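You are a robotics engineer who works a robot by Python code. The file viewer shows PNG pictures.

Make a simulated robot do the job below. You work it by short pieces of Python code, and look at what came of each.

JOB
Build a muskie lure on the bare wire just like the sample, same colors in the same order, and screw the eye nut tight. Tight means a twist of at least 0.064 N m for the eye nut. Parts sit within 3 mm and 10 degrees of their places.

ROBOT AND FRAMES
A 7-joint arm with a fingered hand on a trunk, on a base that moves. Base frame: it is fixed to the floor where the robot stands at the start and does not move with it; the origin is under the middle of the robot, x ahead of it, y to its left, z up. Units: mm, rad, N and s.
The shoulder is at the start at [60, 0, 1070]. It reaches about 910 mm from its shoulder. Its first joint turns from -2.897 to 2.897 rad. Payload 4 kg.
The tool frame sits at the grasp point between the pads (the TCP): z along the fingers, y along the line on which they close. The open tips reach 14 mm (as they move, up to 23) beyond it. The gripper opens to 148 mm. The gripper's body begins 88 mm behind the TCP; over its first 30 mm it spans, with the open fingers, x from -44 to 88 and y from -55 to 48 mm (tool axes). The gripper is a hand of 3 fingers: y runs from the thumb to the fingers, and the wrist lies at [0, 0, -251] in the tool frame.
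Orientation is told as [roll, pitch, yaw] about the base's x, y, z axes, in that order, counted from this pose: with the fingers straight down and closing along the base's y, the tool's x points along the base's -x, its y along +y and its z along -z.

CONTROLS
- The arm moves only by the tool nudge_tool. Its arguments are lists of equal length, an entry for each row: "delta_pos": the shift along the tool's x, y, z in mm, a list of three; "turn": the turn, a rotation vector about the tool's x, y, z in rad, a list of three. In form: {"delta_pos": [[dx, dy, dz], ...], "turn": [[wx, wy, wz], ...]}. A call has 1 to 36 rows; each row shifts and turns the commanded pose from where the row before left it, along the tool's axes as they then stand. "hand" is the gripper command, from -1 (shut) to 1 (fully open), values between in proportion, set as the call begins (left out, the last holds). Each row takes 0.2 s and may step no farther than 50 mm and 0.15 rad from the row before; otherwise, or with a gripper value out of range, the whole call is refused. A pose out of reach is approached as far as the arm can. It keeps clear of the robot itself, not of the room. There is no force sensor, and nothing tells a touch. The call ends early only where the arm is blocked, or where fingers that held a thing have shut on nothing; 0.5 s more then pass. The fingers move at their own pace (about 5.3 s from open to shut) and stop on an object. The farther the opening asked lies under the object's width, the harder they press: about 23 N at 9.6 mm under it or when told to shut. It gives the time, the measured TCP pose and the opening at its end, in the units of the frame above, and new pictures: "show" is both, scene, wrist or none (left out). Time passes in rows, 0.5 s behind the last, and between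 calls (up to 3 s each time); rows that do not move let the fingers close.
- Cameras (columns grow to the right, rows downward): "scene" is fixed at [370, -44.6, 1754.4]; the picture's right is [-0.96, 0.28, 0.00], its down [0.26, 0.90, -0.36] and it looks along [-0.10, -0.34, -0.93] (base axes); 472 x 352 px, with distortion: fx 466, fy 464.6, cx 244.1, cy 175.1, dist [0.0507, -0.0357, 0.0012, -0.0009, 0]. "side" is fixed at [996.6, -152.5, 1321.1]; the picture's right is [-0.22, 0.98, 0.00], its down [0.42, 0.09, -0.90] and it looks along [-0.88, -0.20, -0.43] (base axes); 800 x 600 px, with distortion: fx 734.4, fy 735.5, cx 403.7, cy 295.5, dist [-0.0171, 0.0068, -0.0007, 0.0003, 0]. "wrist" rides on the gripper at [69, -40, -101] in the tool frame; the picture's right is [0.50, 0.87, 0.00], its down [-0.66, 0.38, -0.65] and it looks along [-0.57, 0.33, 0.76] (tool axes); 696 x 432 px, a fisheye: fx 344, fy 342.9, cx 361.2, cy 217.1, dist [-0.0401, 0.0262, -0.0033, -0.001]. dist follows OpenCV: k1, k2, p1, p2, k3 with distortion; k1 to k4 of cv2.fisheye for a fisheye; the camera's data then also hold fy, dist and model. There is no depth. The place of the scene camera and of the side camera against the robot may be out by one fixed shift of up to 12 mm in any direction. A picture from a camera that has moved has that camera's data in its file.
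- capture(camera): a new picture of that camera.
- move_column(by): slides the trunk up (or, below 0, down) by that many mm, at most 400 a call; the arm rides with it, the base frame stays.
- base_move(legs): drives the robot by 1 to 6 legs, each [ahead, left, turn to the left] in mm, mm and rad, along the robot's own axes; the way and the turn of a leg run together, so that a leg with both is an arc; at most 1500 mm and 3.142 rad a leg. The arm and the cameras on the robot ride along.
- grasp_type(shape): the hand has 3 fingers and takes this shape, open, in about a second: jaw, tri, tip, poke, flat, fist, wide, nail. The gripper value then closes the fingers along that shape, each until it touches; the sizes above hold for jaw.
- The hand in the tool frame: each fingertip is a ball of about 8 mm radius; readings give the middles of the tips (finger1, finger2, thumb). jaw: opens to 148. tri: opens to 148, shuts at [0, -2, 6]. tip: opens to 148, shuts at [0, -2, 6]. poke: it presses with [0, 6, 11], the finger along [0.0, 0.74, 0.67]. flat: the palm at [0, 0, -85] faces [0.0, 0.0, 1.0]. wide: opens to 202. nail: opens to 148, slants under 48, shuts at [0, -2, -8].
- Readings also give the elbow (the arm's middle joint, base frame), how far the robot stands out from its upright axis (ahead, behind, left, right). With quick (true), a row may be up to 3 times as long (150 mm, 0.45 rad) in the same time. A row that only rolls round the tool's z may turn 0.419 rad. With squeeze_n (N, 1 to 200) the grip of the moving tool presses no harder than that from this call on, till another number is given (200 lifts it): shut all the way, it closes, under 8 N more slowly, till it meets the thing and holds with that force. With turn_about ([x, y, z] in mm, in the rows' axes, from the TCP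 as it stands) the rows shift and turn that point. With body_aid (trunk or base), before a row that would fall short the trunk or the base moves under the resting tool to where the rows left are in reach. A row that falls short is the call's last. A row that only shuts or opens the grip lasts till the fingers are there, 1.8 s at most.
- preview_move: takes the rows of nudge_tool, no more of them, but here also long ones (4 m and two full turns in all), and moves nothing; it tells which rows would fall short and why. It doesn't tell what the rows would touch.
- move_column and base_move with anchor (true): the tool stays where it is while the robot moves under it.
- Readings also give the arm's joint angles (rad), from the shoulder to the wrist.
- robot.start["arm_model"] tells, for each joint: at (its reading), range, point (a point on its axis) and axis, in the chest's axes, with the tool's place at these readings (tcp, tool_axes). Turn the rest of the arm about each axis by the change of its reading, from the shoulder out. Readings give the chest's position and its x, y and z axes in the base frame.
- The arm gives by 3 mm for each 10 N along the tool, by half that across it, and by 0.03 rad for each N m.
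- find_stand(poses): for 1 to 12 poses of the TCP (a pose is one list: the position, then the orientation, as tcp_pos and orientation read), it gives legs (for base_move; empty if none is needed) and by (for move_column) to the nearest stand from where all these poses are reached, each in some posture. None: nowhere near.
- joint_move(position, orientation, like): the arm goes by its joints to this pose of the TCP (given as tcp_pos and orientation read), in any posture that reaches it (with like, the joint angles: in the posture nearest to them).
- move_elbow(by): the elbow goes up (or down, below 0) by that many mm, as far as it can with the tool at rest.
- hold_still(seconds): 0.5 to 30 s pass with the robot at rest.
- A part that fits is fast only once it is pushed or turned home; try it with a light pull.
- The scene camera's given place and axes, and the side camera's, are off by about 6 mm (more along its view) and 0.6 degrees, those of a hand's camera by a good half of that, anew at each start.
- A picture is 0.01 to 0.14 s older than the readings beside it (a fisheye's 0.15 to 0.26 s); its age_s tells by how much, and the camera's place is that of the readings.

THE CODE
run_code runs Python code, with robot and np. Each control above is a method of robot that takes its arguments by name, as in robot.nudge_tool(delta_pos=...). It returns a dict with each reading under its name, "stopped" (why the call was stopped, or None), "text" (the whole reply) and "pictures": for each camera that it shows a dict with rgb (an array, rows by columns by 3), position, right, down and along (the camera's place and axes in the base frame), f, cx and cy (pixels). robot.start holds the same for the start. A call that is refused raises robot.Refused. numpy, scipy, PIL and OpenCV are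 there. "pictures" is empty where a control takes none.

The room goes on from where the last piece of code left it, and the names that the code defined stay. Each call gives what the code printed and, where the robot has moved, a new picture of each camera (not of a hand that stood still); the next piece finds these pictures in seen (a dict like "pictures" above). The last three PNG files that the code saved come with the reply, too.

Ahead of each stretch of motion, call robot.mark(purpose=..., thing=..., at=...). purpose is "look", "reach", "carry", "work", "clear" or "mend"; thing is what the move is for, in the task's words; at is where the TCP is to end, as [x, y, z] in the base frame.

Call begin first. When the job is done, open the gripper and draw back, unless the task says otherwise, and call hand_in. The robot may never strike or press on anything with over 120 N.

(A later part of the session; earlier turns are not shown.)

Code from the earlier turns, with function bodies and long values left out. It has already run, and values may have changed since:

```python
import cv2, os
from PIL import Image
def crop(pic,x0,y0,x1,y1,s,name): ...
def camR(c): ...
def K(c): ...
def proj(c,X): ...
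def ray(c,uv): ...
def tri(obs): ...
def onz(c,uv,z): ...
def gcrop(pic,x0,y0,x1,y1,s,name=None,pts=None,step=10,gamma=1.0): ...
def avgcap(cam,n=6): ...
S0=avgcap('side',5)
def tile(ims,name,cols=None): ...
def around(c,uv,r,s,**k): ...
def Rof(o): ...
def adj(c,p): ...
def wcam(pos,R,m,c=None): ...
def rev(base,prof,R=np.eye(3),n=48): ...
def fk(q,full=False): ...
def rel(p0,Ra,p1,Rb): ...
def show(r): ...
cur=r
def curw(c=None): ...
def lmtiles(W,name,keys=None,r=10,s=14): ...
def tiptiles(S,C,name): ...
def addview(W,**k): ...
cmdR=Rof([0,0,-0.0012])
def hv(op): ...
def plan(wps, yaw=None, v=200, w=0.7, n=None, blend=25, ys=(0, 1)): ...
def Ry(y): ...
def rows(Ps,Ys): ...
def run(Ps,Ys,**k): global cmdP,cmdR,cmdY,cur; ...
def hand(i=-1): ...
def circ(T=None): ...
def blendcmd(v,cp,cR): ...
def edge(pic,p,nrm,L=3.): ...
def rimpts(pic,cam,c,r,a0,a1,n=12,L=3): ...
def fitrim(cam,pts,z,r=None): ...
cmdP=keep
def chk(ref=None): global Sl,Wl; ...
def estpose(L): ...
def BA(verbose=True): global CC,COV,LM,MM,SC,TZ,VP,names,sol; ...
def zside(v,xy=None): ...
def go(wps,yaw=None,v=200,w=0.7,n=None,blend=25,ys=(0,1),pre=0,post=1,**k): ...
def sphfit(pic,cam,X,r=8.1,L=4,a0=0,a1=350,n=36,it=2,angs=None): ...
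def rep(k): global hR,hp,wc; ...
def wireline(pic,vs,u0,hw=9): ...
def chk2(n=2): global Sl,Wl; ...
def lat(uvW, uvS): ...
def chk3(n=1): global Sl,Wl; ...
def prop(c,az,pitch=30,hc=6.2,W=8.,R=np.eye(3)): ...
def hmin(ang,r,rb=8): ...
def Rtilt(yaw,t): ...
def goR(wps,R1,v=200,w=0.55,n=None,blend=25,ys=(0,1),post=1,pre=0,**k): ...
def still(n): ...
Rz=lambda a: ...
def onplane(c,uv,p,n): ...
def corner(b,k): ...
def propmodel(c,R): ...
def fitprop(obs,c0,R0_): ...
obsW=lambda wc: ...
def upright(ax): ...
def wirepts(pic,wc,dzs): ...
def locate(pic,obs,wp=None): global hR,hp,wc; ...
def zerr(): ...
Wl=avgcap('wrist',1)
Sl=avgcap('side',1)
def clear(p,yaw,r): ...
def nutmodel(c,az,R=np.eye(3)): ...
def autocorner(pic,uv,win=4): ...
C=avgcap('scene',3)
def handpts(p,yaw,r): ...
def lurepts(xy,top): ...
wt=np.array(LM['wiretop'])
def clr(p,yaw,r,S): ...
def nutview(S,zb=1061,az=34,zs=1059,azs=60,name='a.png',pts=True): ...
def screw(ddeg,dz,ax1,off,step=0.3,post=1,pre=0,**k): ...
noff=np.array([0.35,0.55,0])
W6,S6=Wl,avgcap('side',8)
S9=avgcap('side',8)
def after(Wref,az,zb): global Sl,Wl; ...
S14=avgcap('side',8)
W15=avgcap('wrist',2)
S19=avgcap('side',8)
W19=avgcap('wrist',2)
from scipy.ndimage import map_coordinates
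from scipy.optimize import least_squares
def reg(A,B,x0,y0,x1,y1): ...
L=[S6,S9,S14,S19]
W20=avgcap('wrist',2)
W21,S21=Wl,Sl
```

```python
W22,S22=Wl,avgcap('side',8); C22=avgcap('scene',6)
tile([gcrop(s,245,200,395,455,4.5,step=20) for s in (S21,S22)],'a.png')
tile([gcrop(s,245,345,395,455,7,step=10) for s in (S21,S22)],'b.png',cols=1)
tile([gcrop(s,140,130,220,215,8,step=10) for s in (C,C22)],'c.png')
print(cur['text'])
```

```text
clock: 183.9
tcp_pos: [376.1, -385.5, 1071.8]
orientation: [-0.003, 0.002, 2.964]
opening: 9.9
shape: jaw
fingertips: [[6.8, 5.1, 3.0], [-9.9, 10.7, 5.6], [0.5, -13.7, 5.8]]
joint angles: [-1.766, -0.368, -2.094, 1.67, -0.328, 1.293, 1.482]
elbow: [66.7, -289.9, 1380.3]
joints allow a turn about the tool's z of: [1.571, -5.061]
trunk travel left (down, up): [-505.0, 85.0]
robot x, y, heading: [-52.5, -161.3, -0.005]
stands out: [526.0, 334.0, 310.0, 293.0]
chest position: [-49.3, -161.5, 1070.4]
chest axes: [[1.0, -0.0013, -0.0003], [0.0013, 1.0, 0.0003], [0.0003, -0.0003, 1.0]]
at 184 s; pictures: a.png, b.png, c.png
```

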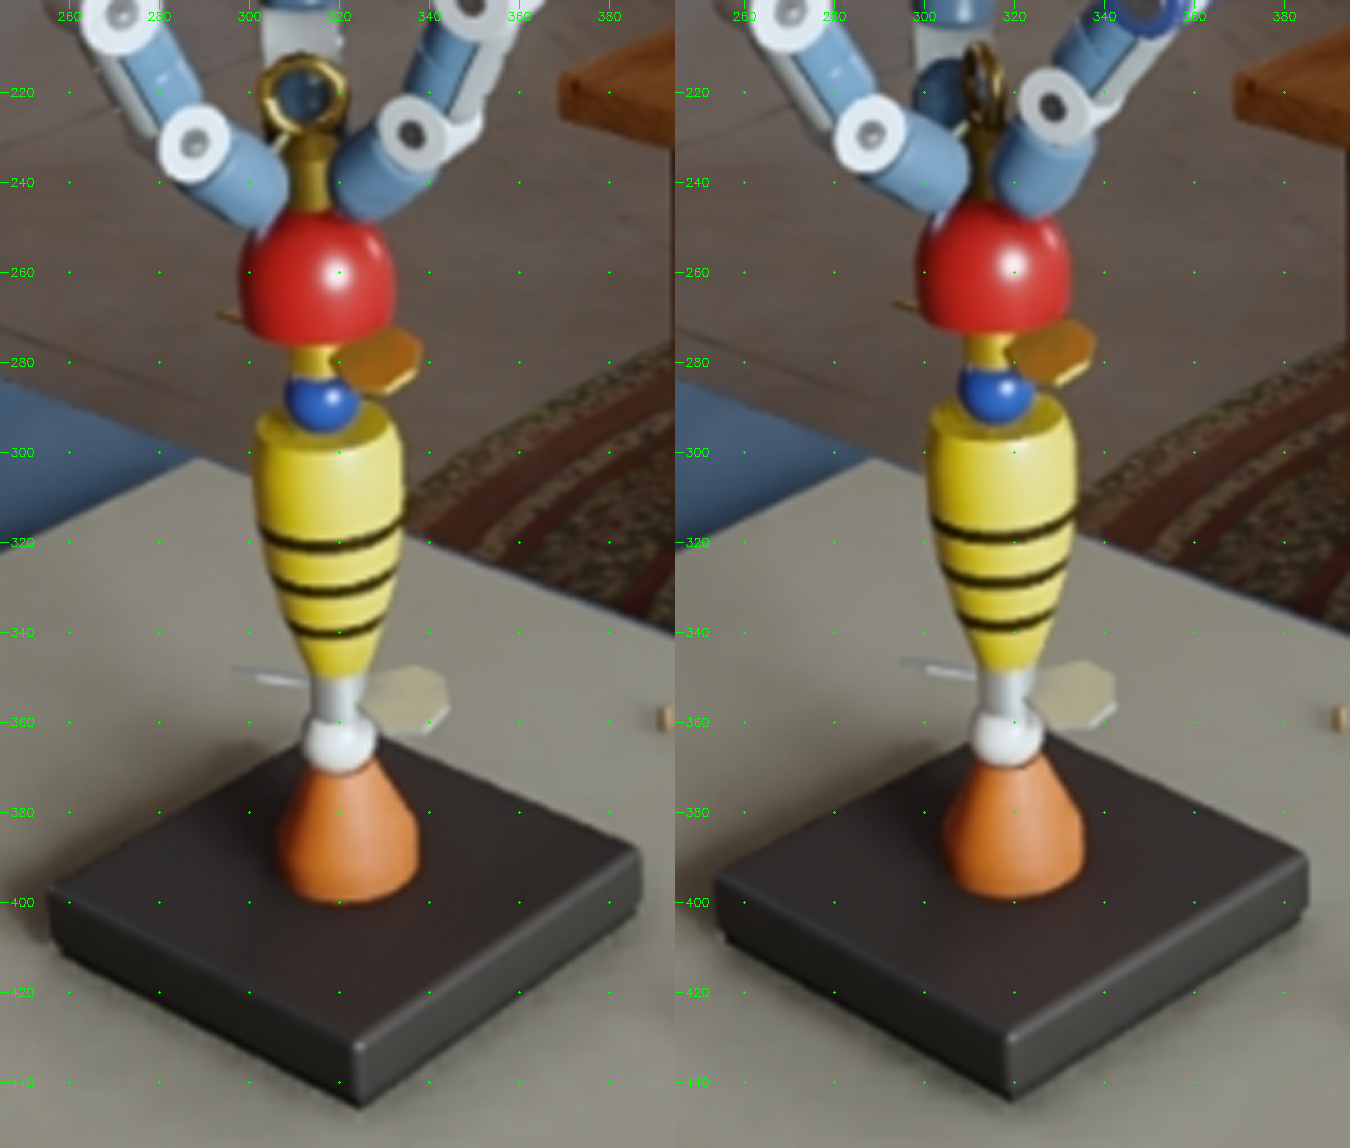

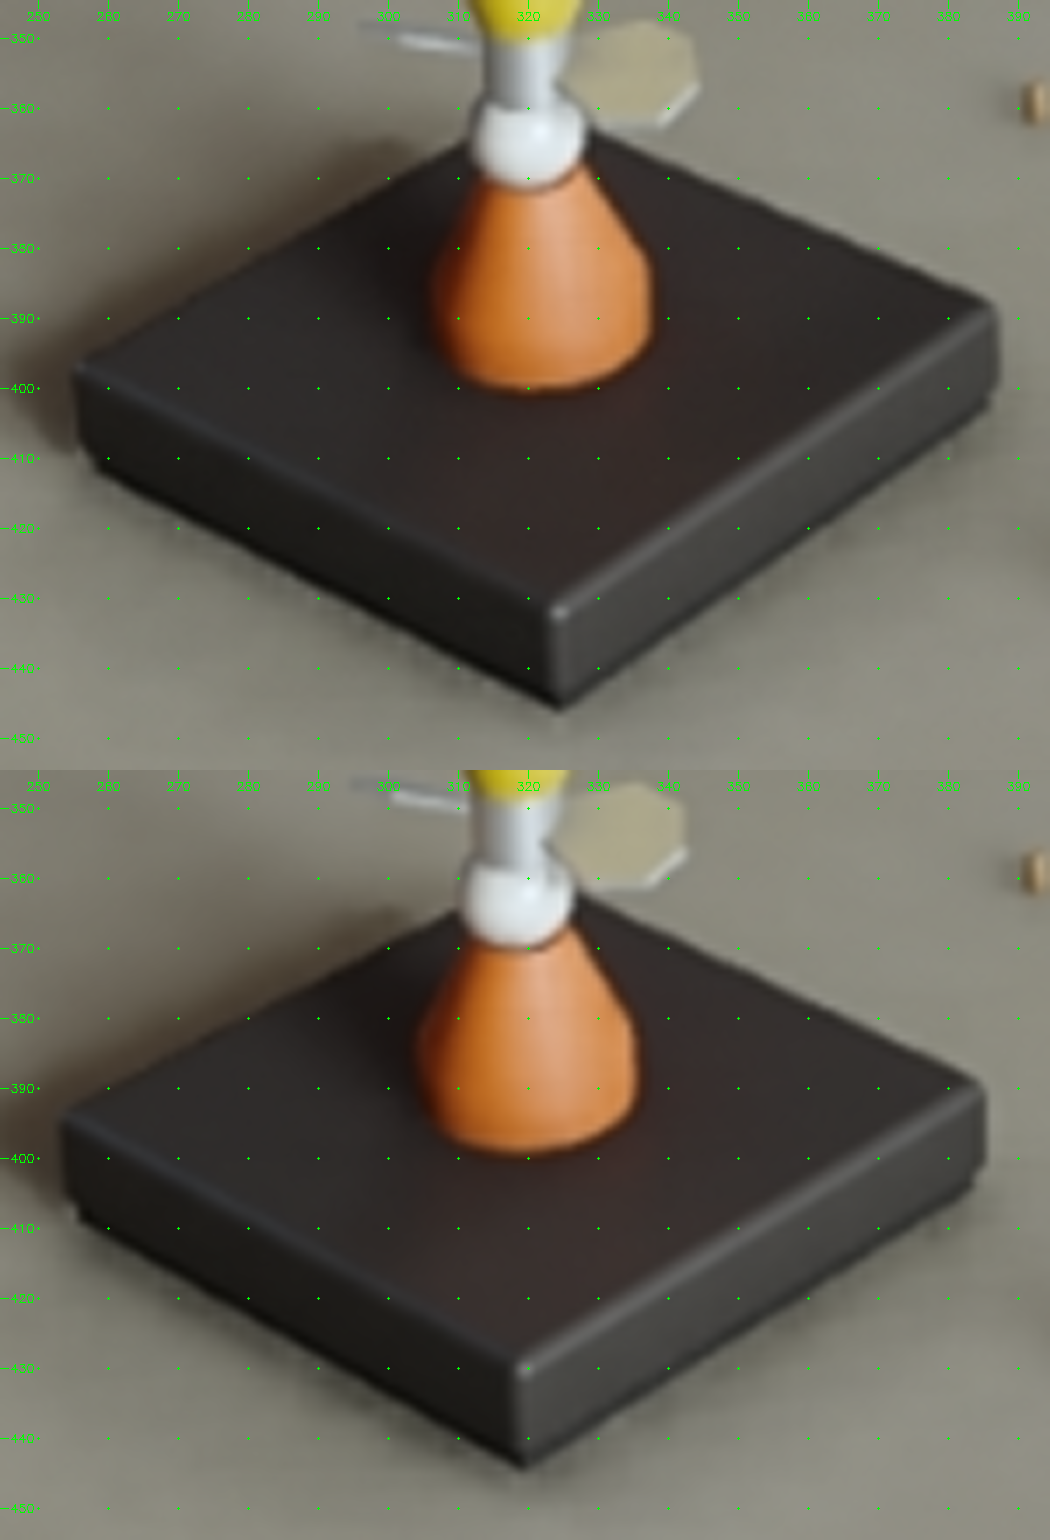

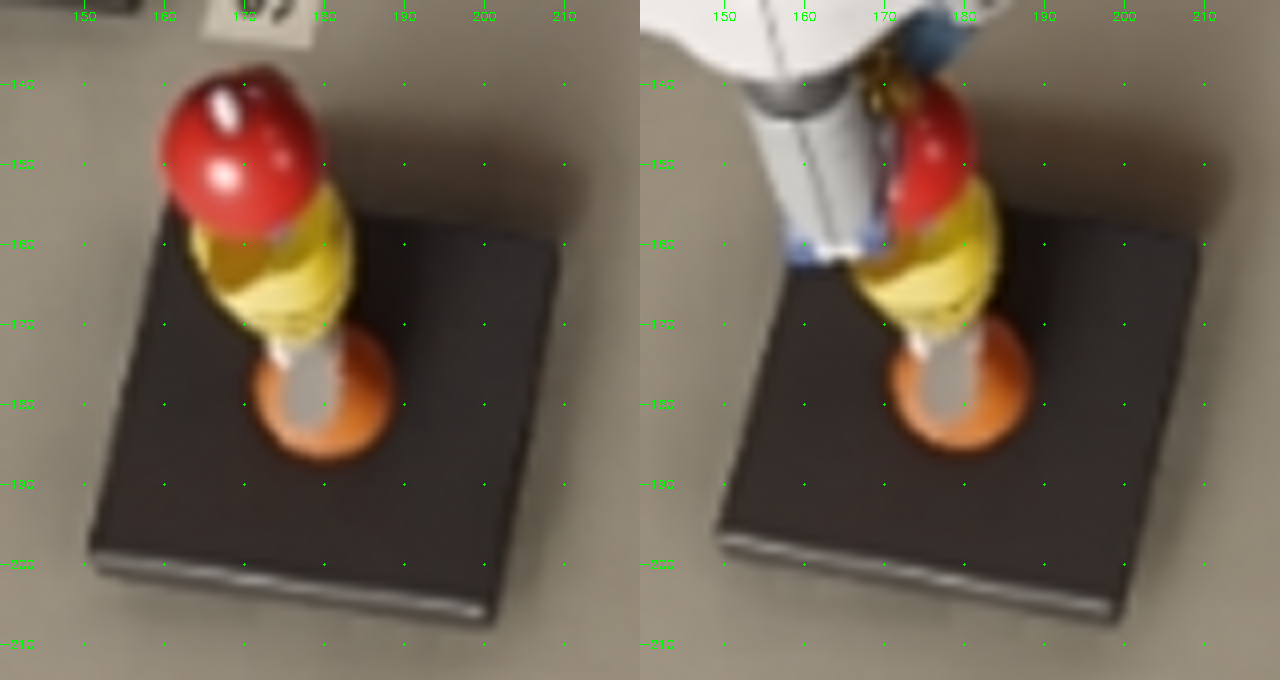

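```python
run(*still(3),hand=hv(30))
S23=avgcap('side',8); W23=avgcap('wrist',3); C23=avgcap('scene',6)
tile([gcrop(s,245,200,395,455,4.5,step=20) for s in (S19,S23)],'a.png')
tile([gcrop(w,325,160,405,265,8,step=5) for w in (W19,W23)],'b.png')
tile([gcrop(s,140,130,220,215,8,step=10) for s in (C,C23)],'c.png')
```

```text
t 185.6 tcp [374.7, -383.9, 1072.7] ori [-0.003, 0.003, 2.97] open 30.3 stopped None
  tips [[19.5, 11.6, 6.0], [-19.8, 11.3, 6.0], [0.0, -22.2, 6.3]] q [-1.763, -0.367, -2.091, 1.676, -0.326, 1.292, 1.477] chest [-49.6, -161.1, 1070.4] base [-52.5, -161.2, -0.005]
  cmd [ 374.45 -384.   1068.53] err [0.25 0.1  4.17] rot err mrad [ 2.44 -3.47  2.94]
at 186 s; pictures: scene, wrist, side, a.png, b.png, c.png
```

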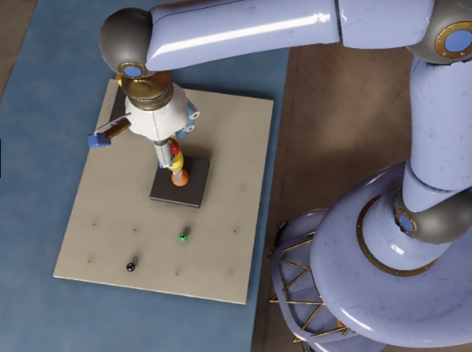

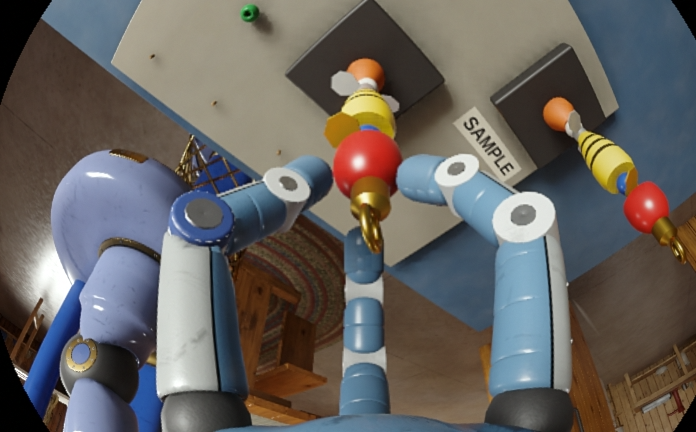

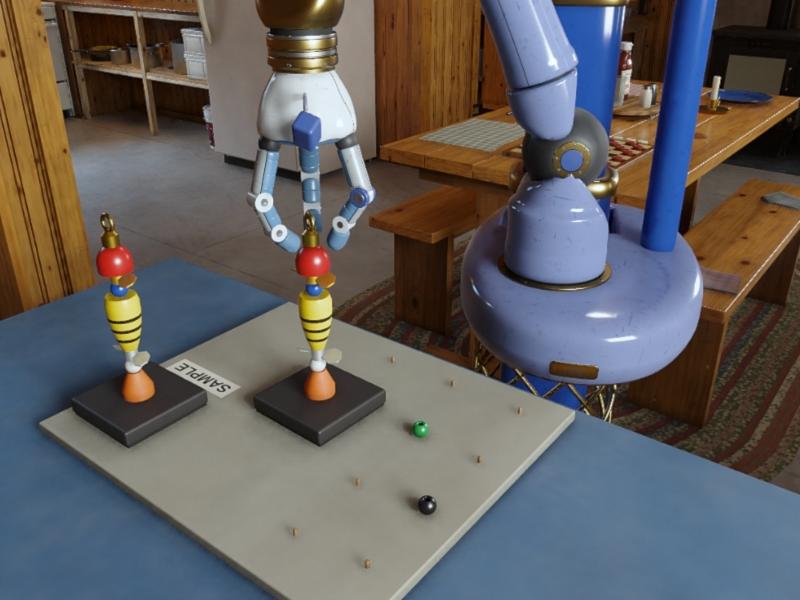

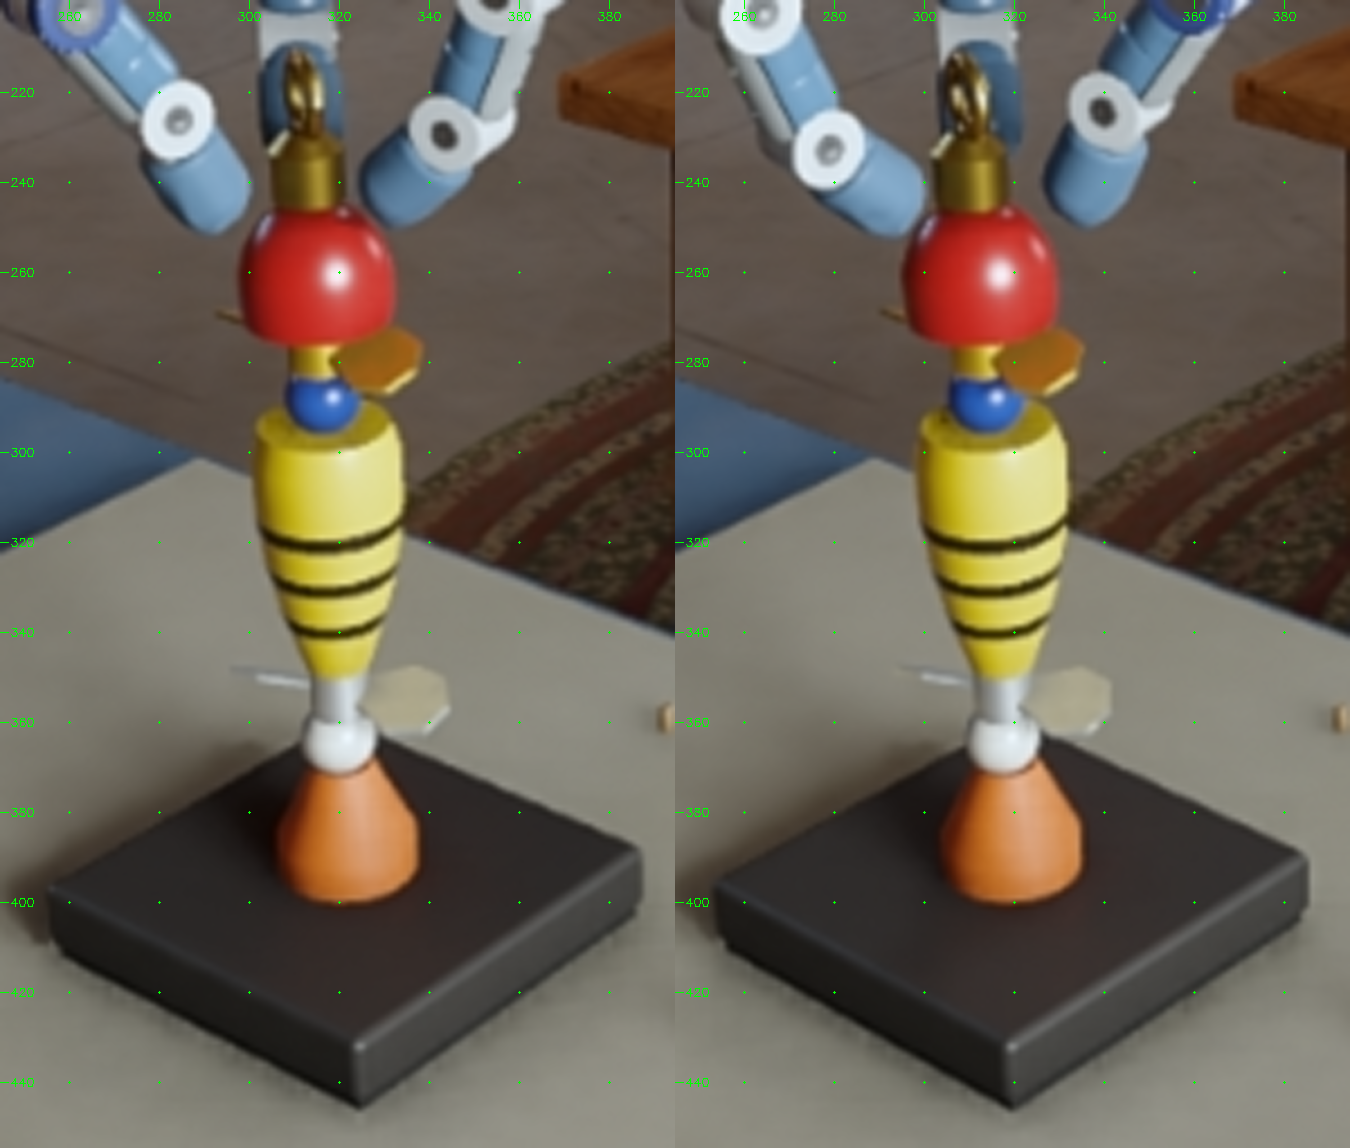

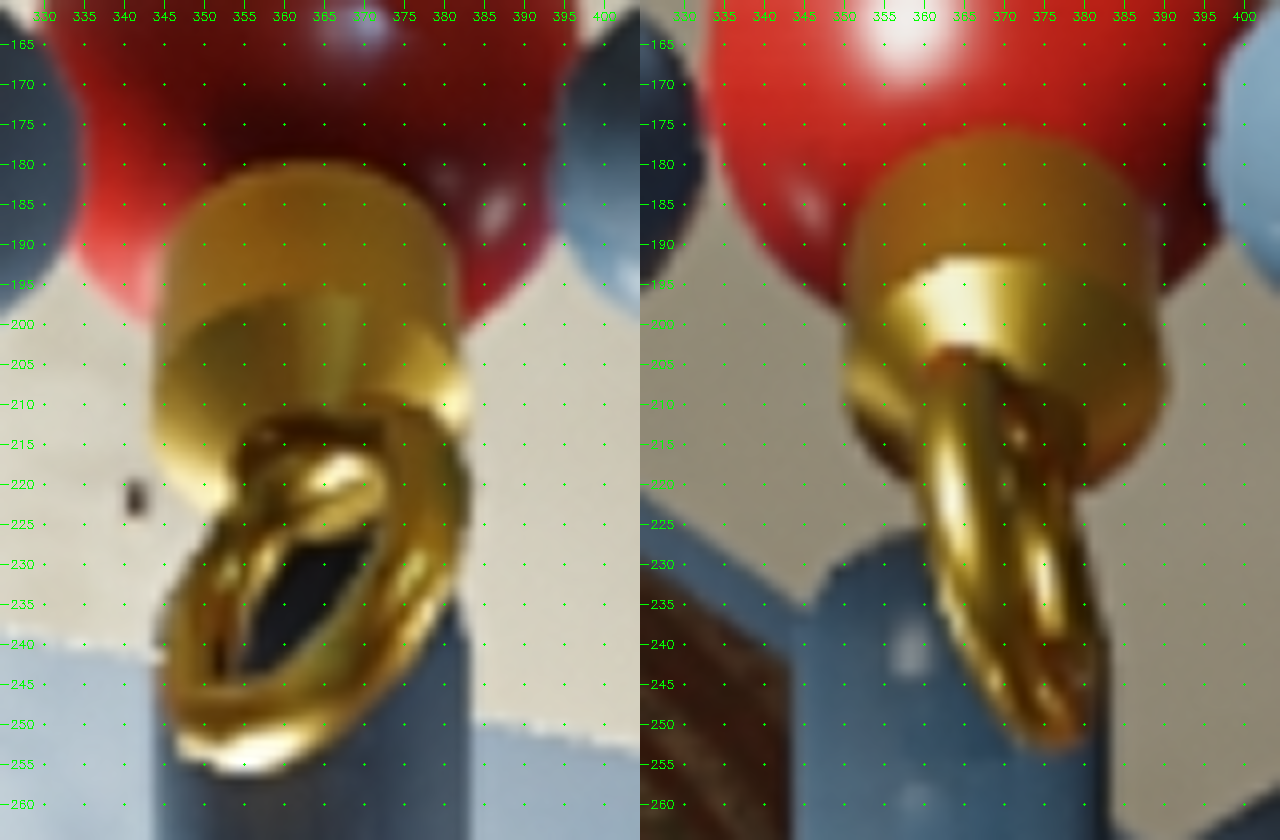

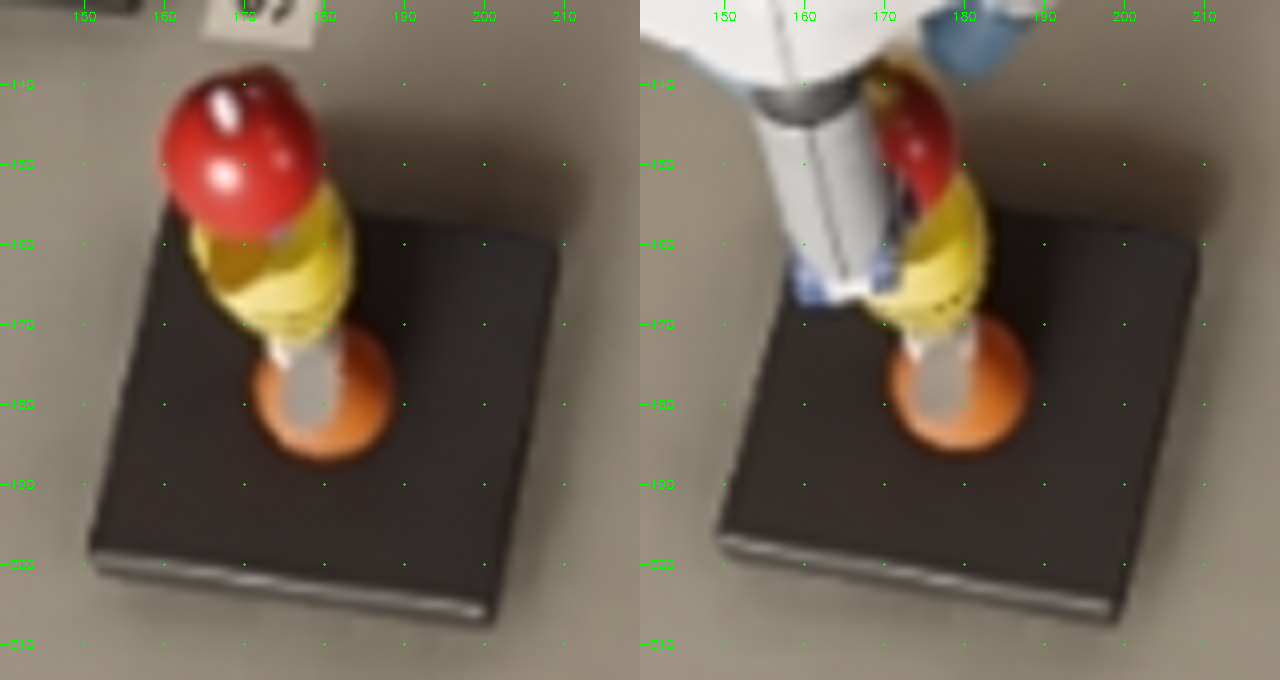

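```python
a=np.radians(-70); d=np.array([np.cos(a),np.sin(a),0])
wt2=wt+2.6*d; print(wt2)
robot.mark(purpose='work',thing='eye nut',at=[375.5,-386,1071])
go([cmdP+1.9*d+[0,0,-1.7]],n=1,post=2,hand=-1,squeeze_n=18)
if cur['opening']>15: run(*still(1),hand=-1)
W24=avgcap('wrist',3); S24=avgcap('side',6); print(circ())
tile([gcrop(w,325,160,405,265,8,step=5) for w in (W23,W24)],'b.png')
tile([gcrop(s,245,200,395,455,4.5,step=20) for s in (S23,S24)],'a.png')
print(reg(S23,S24,296,255,335,278))
```

```text
[ 375.88 -385.52 1067.18]
t 187.4 tcp [375.0, -386.2, 1069.6] ori [-0.003, 0.003, 2.97] open 9.9 stopped None
  tips [[11.5, 7.0, 6.3], [-10.8, 6.5, 4.4], [-0.2, -13.0, 5.3]] q [-1.768, -0.374, -2.094, 1.676, -0.332, 1.288, 1.48] chest [-49.5, -161.0, 1070.4] base [-52.5, -161.2, -0.005]
  cmd [ 375.1  -385.78 1066.83] err [-0.1  -0.42  2.77] rot err mrad [ 2.44 -3.47  2.94]
(array([0.5 , 0.01]), np.float64(13.030994708483883))
[0.01 0.03 1.  ]
at 187 s; pictures: scene, wrist, side, b.png, a.png
```

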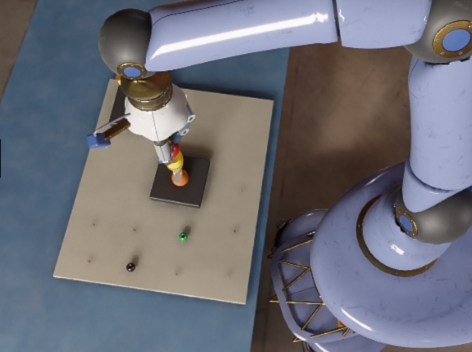

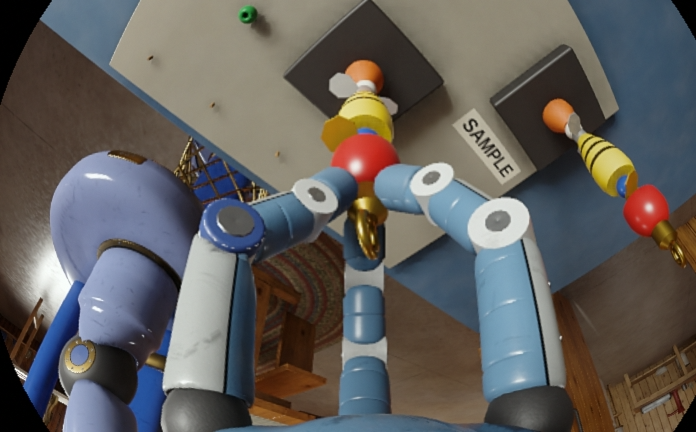

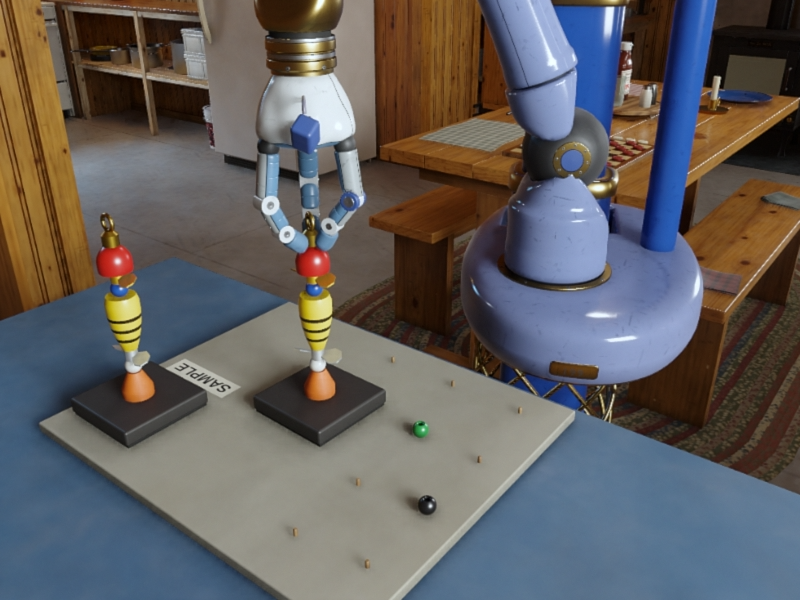

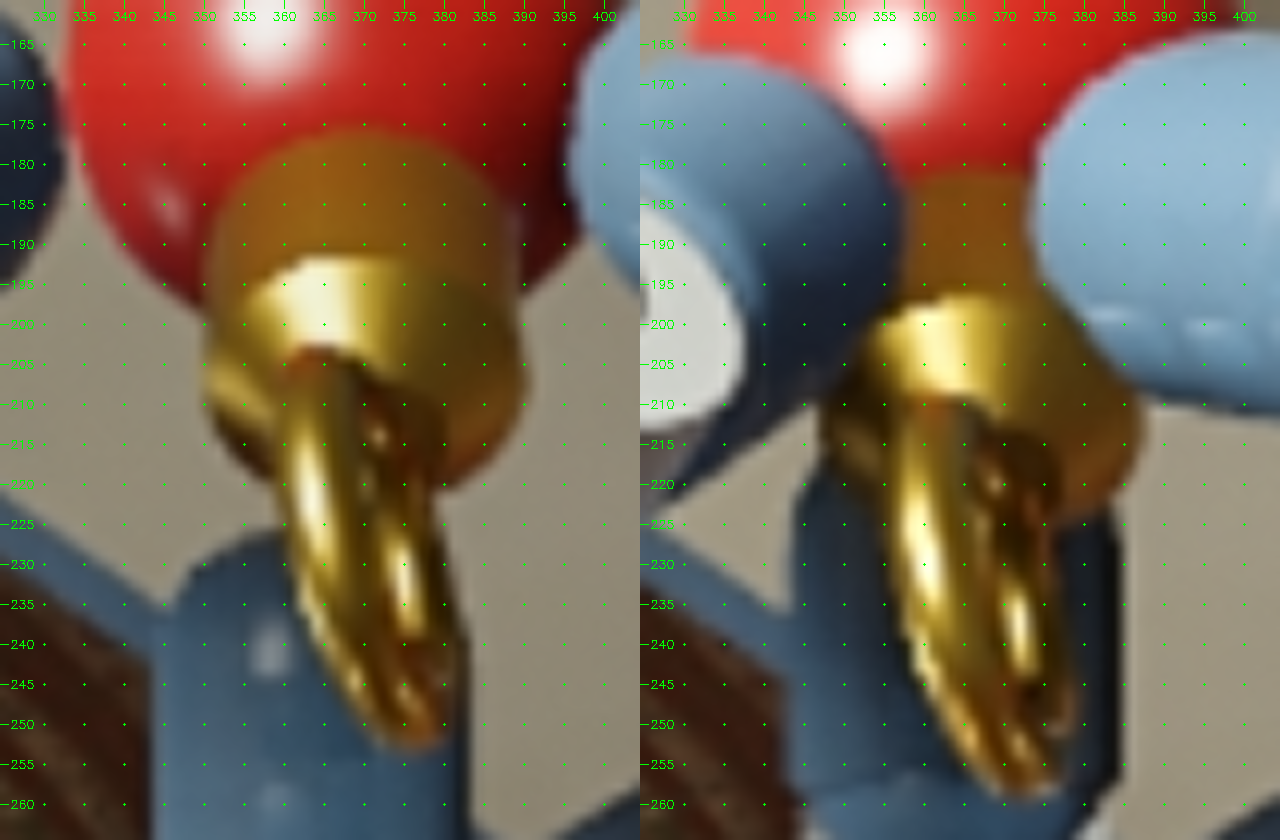

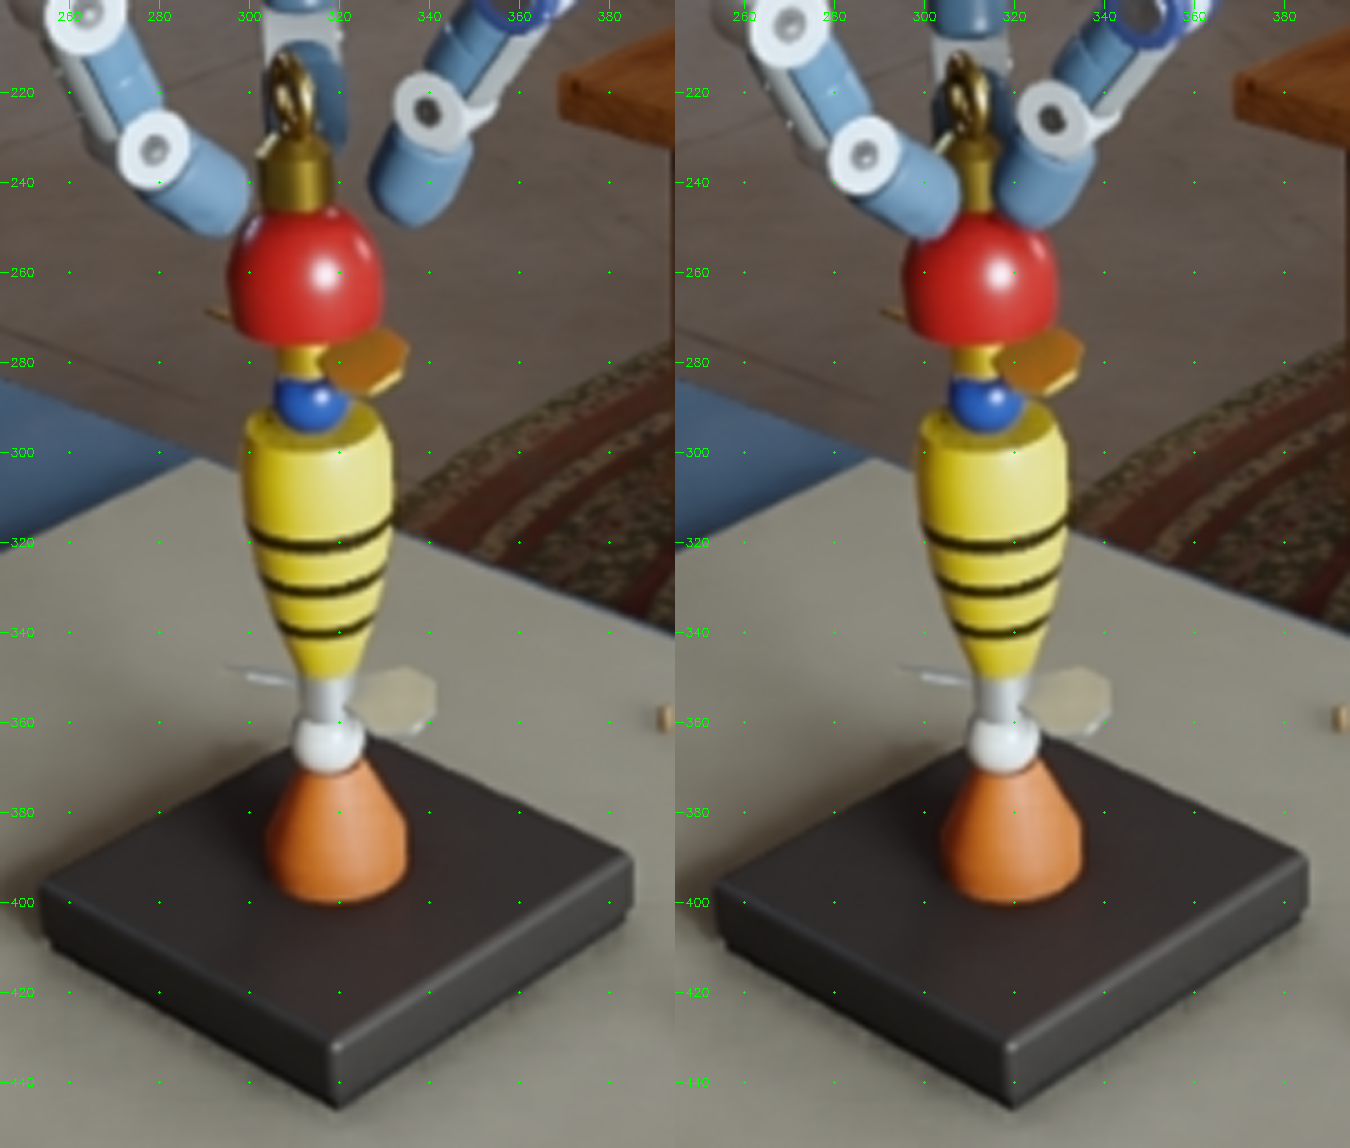

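```python
ax=(cmdP+cmdR@noff)[:2]
screw(-25,-0.8,ax,noff,step=0.11,post=2)
W25=avgcap('wrist',3); S25=avgcap('side',8); print(circ())
tile([gcrop(w,325,160,405,265,8,step=5) for w in (W24,W25)],'b.png')
tile([gcrop(s,245,200,395,455,4.5,step=20) for s in (S24,S25)],'a.png')
tile([gcrop(s,294,203,326,253,14,step=5) for s in (S23,S24,S25)],'c.png')
print(reg(S24,S25,296,255,335,278),reg(S24,S25,305,420,335,450),reg(S24,S25,370,380,392,410),reg(S24,S25,247,385,267,415))
```

```text
t 189.3 tcp [374.8, -384.7, 1068.5] ori [-0.001, 0.003, 2.53] open 10.1 stopped None
  tips [[12.6, 2.8, 5.5], [-9.1, 8.3, 4.7], [0.3, -11.0, 5.9]] q [-1.81, -0.351, -2.157, 1.676, -0.302, 1.278, 1.892] chest [-50.0, -160.8, 1070.6] base [-52.5, -161.2, -0.005]
  cmd [ 375.38 -385.73 1066.03] err [-0.58  1.03  2.47] rot err mrad [-0.9  -3.03 -0.73]
(array([0.62, 1.1 ]), np.float64(12.099701965722039))
[-0.04  0.03  1.  ] [-0.05 -0.02  1.  ] [-0.03 -0.01  1.  ] [-0.04 -0.03  1.  ]
at 189 s; pictures: scene, wrist, side, b.png, a.png, c.png
```

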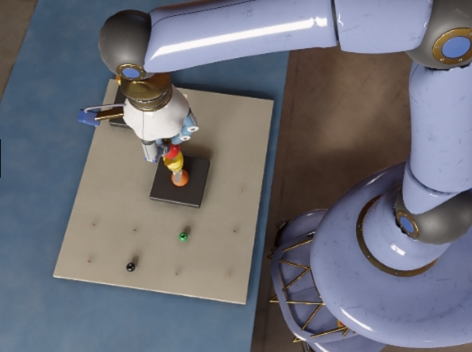

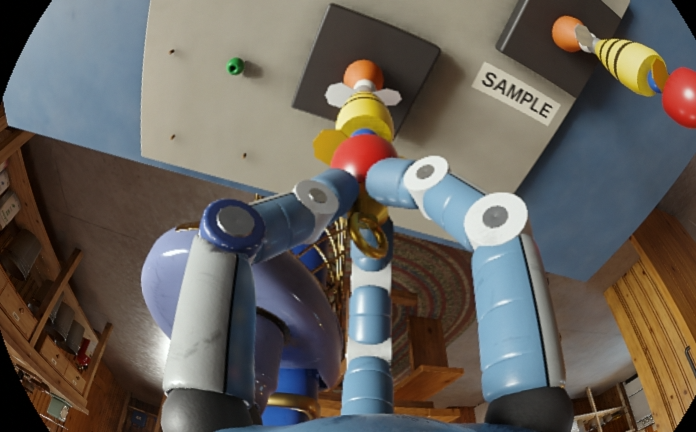

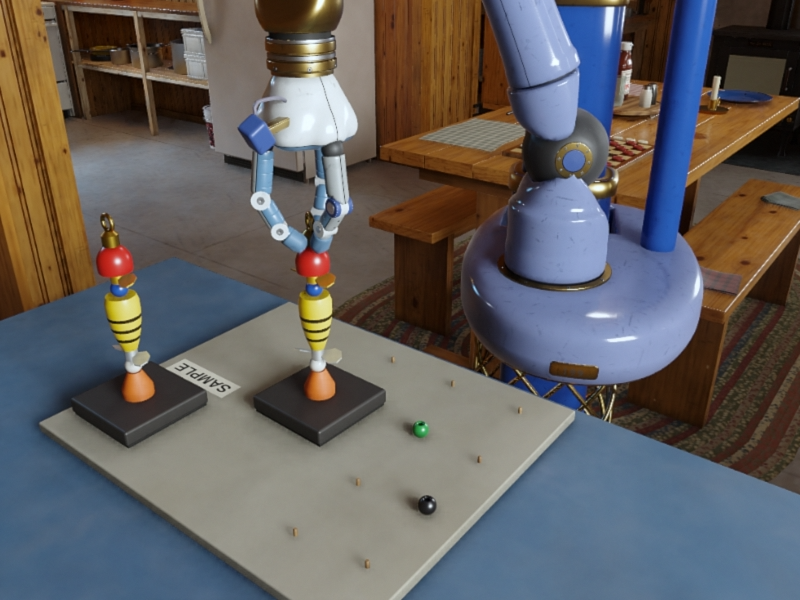

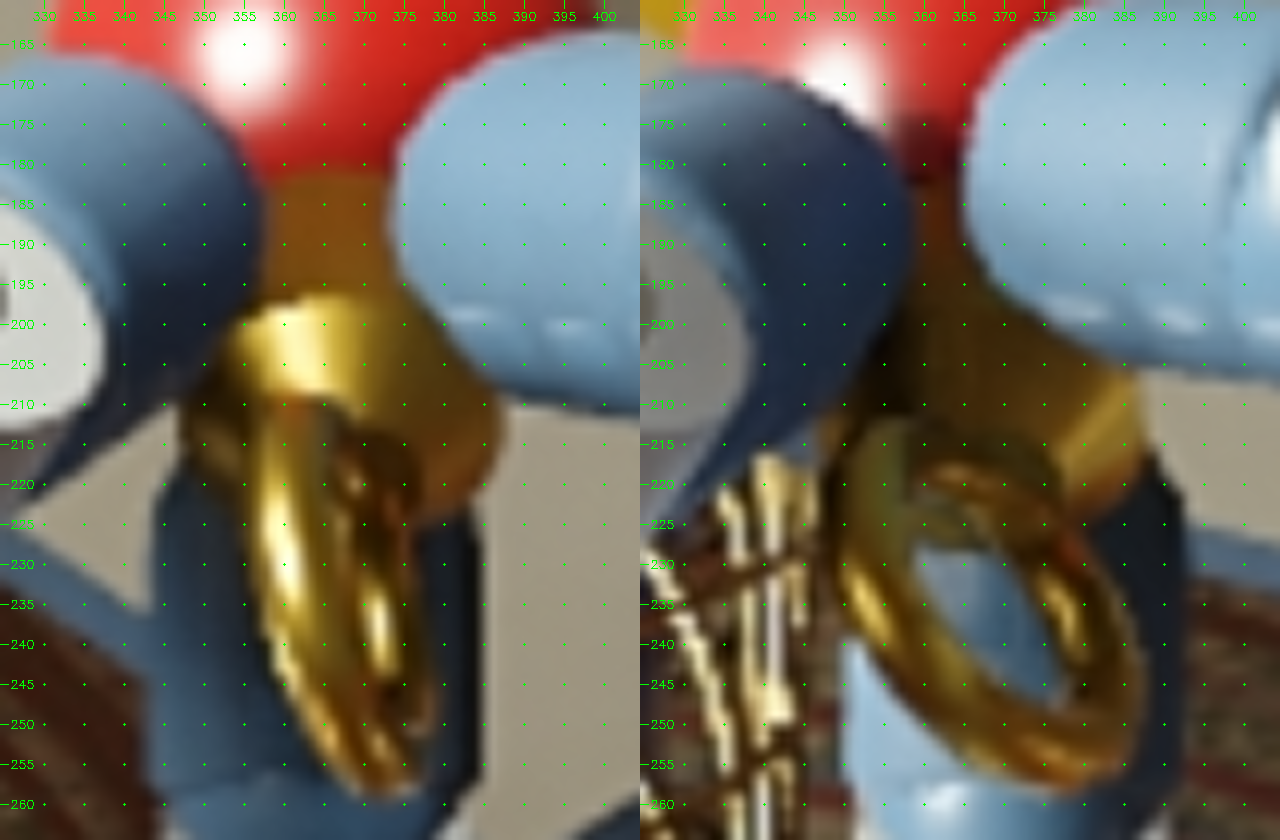

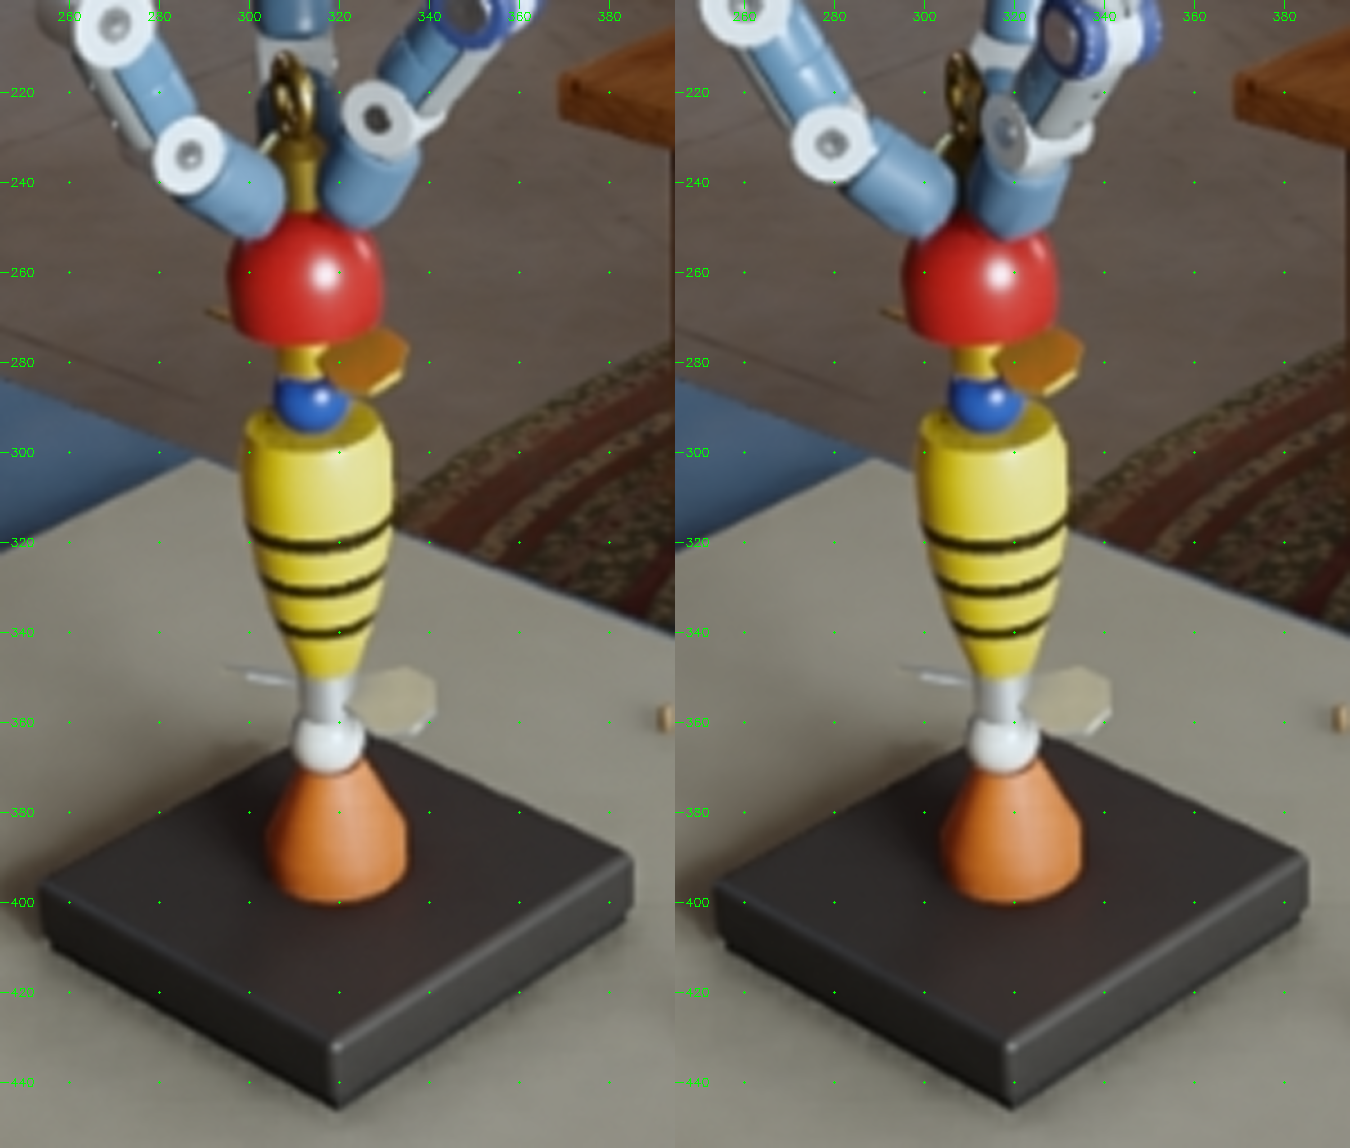

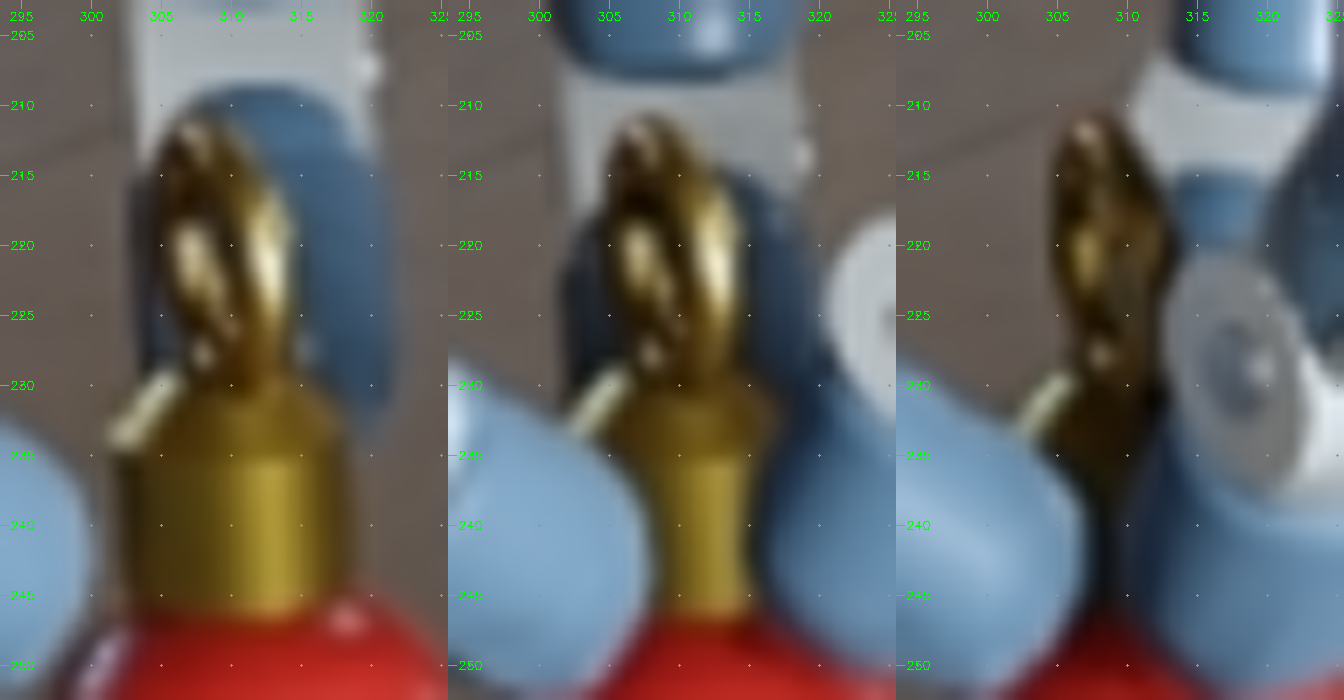

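```python
def torus(c,az,R=7.9,r=1.75,h=23.4):
    a,b=np.meshgrid(np.linspace(0,2*np.pi,120),np.linspace(0,2*np.pi,24)); a=a.ravel(); b=b.ravel()
    return np.c_[(R+r*np.cos(b))*np.cos(a),r*np.sin(b),h+(R+r*np.cos(b))*np.sin(a)]@Rz(az).T+c
for yaw,z in((2.97,1069.8),(2.53,1068.7),(0.868,1073.3)):
    wc=wcam(np.array([375.5,-385.5,z]),Rof([0,0,yaw]),MM)
    print(yaw,[(az,round(np.ptp(proj(wc,torus(np.array([375.9,-386.3,1057.9]),az))[:,0]),1)) for az in (list(range(26,46,2)) if yaw>1 else (-8,))])
tile([gcrop(w,340,200,395,265,12,step=5,gamma=0.7) for w in (W24,W25)],'b.png')
for w in (W24,W25,W15):
    im=cv2.resize(w['rgb'][215:262,335:400].astype(np.float32),None,fx=8,fy=8,interpolation=cv2.INTER_CUBIC)
    m=(im[...,0]-im[...,2])/(im.sum(2)+30)
    Image.fromarray(np.clip(m*600+60,0,255).astype(np.uint8)).save('tmp.jpg')
```

```text
2.97 [(26, np.float64(13.5)), (28, np.float64(15.0)), (30, np.float64(16.5)), (32, np.float64(18.0)), (34, np.float64(19.4)), (36, np.float64(20.9)), (38, np.float64(22.3)), (40, np.float64(23.7)), (42, np.float64(25.1)), (44, np.float64(26.5))]
2.53 [(26, np.float64(31.7)), (28, np.float64(32.9)), (30, np.float64(34.2)), (32, np.float64(35.4)), (34, np.float64(36.7)), (36, np.float64(37.8)), (38, np.float64(39.0)), (40, np.float64(40.1)), (42, np.float64(41.1)), (44, np.float64(42.1))]
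0.868 [(-8, np.float64(51.7))]
at 189 s; pictures: b.png
```

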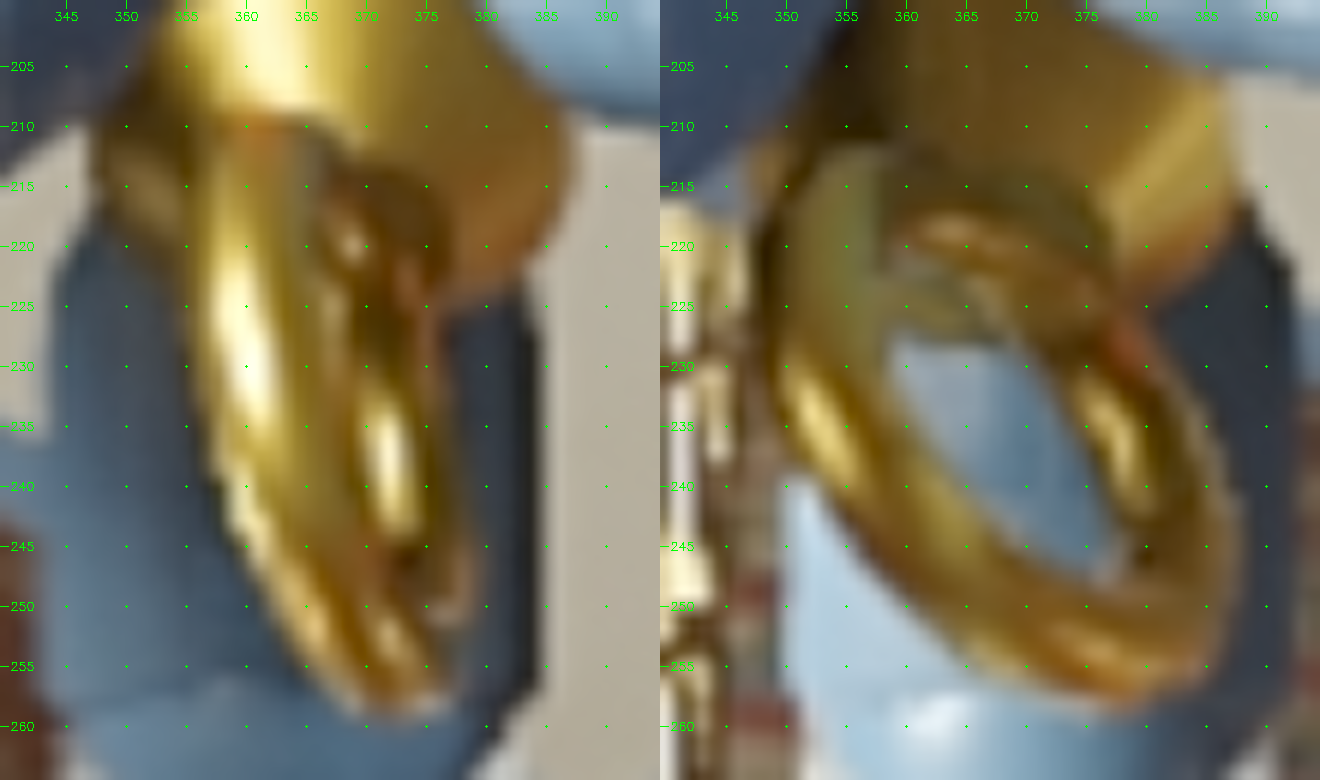

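```python
end=np.array([350,-372,1195.])
robot.mark(purpose='clear',thing='eye nut',at=end.tolist())
wps=[cmdP+[0,0,75],end]
Ps,Ys=plan(wps,None,n=8,blend=20); dp,tr,_,_=rows(Ps,Ys); t=robot.preview_move(delta_pos=dp,turn=tr)['text']; print(t)
if 'every row is in reach' in t:
    go(wps,n=8,blend=20,pre=3,post=1,hand=hv(50))
    SF=avgcap('side',8); CF=avgcap('scene',6); WF=avgcap('wrist',3)
    tile([gcrop(SF,60,200,215,455,4.5,step=20),gcrop(SF,240,200,395,455,4.5,step=20)],'a.png')
    tile([gcrop(s,294,203,326,253,14,step=5) for s in (S23,SF)],'b.png')
    tile([gcrop(s,30,190,600,600,1.25,step=50) for s in (S0,SF)],'c.png')
```

```text
every row is in reach
fingertips at the last pose, as now bent (base frame): [[359.0, -382.0, 1192.0], [337.0, -374.0, 1193.0], [356.0, -363.0, 1192.0]]
t 192.9 tcp [350.6, -372.7, 1197.1] ori [0.001, 0.005, 2.528] open 51.3 stopped None
  tips [[29.0, 16.8, 6.5], [-27.8, 17.1, 5.9], [0.2, -32.7, 6.0]] q [-1.702, -0.22, -2.063, 1.41, -0.194, 1.621, 1.799] chest [-50.1, -161.1, 1070.5] base [-52.5, -161.2, -0.005]
  cmd [ 350. -372. 1195.] err [ 0.6 -0.7  2.1] rot err mrad [-3.69 -3.52 -2.73]
at 193 s; pictures: scene, wrist, side, a.png, b.png, c.png
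```

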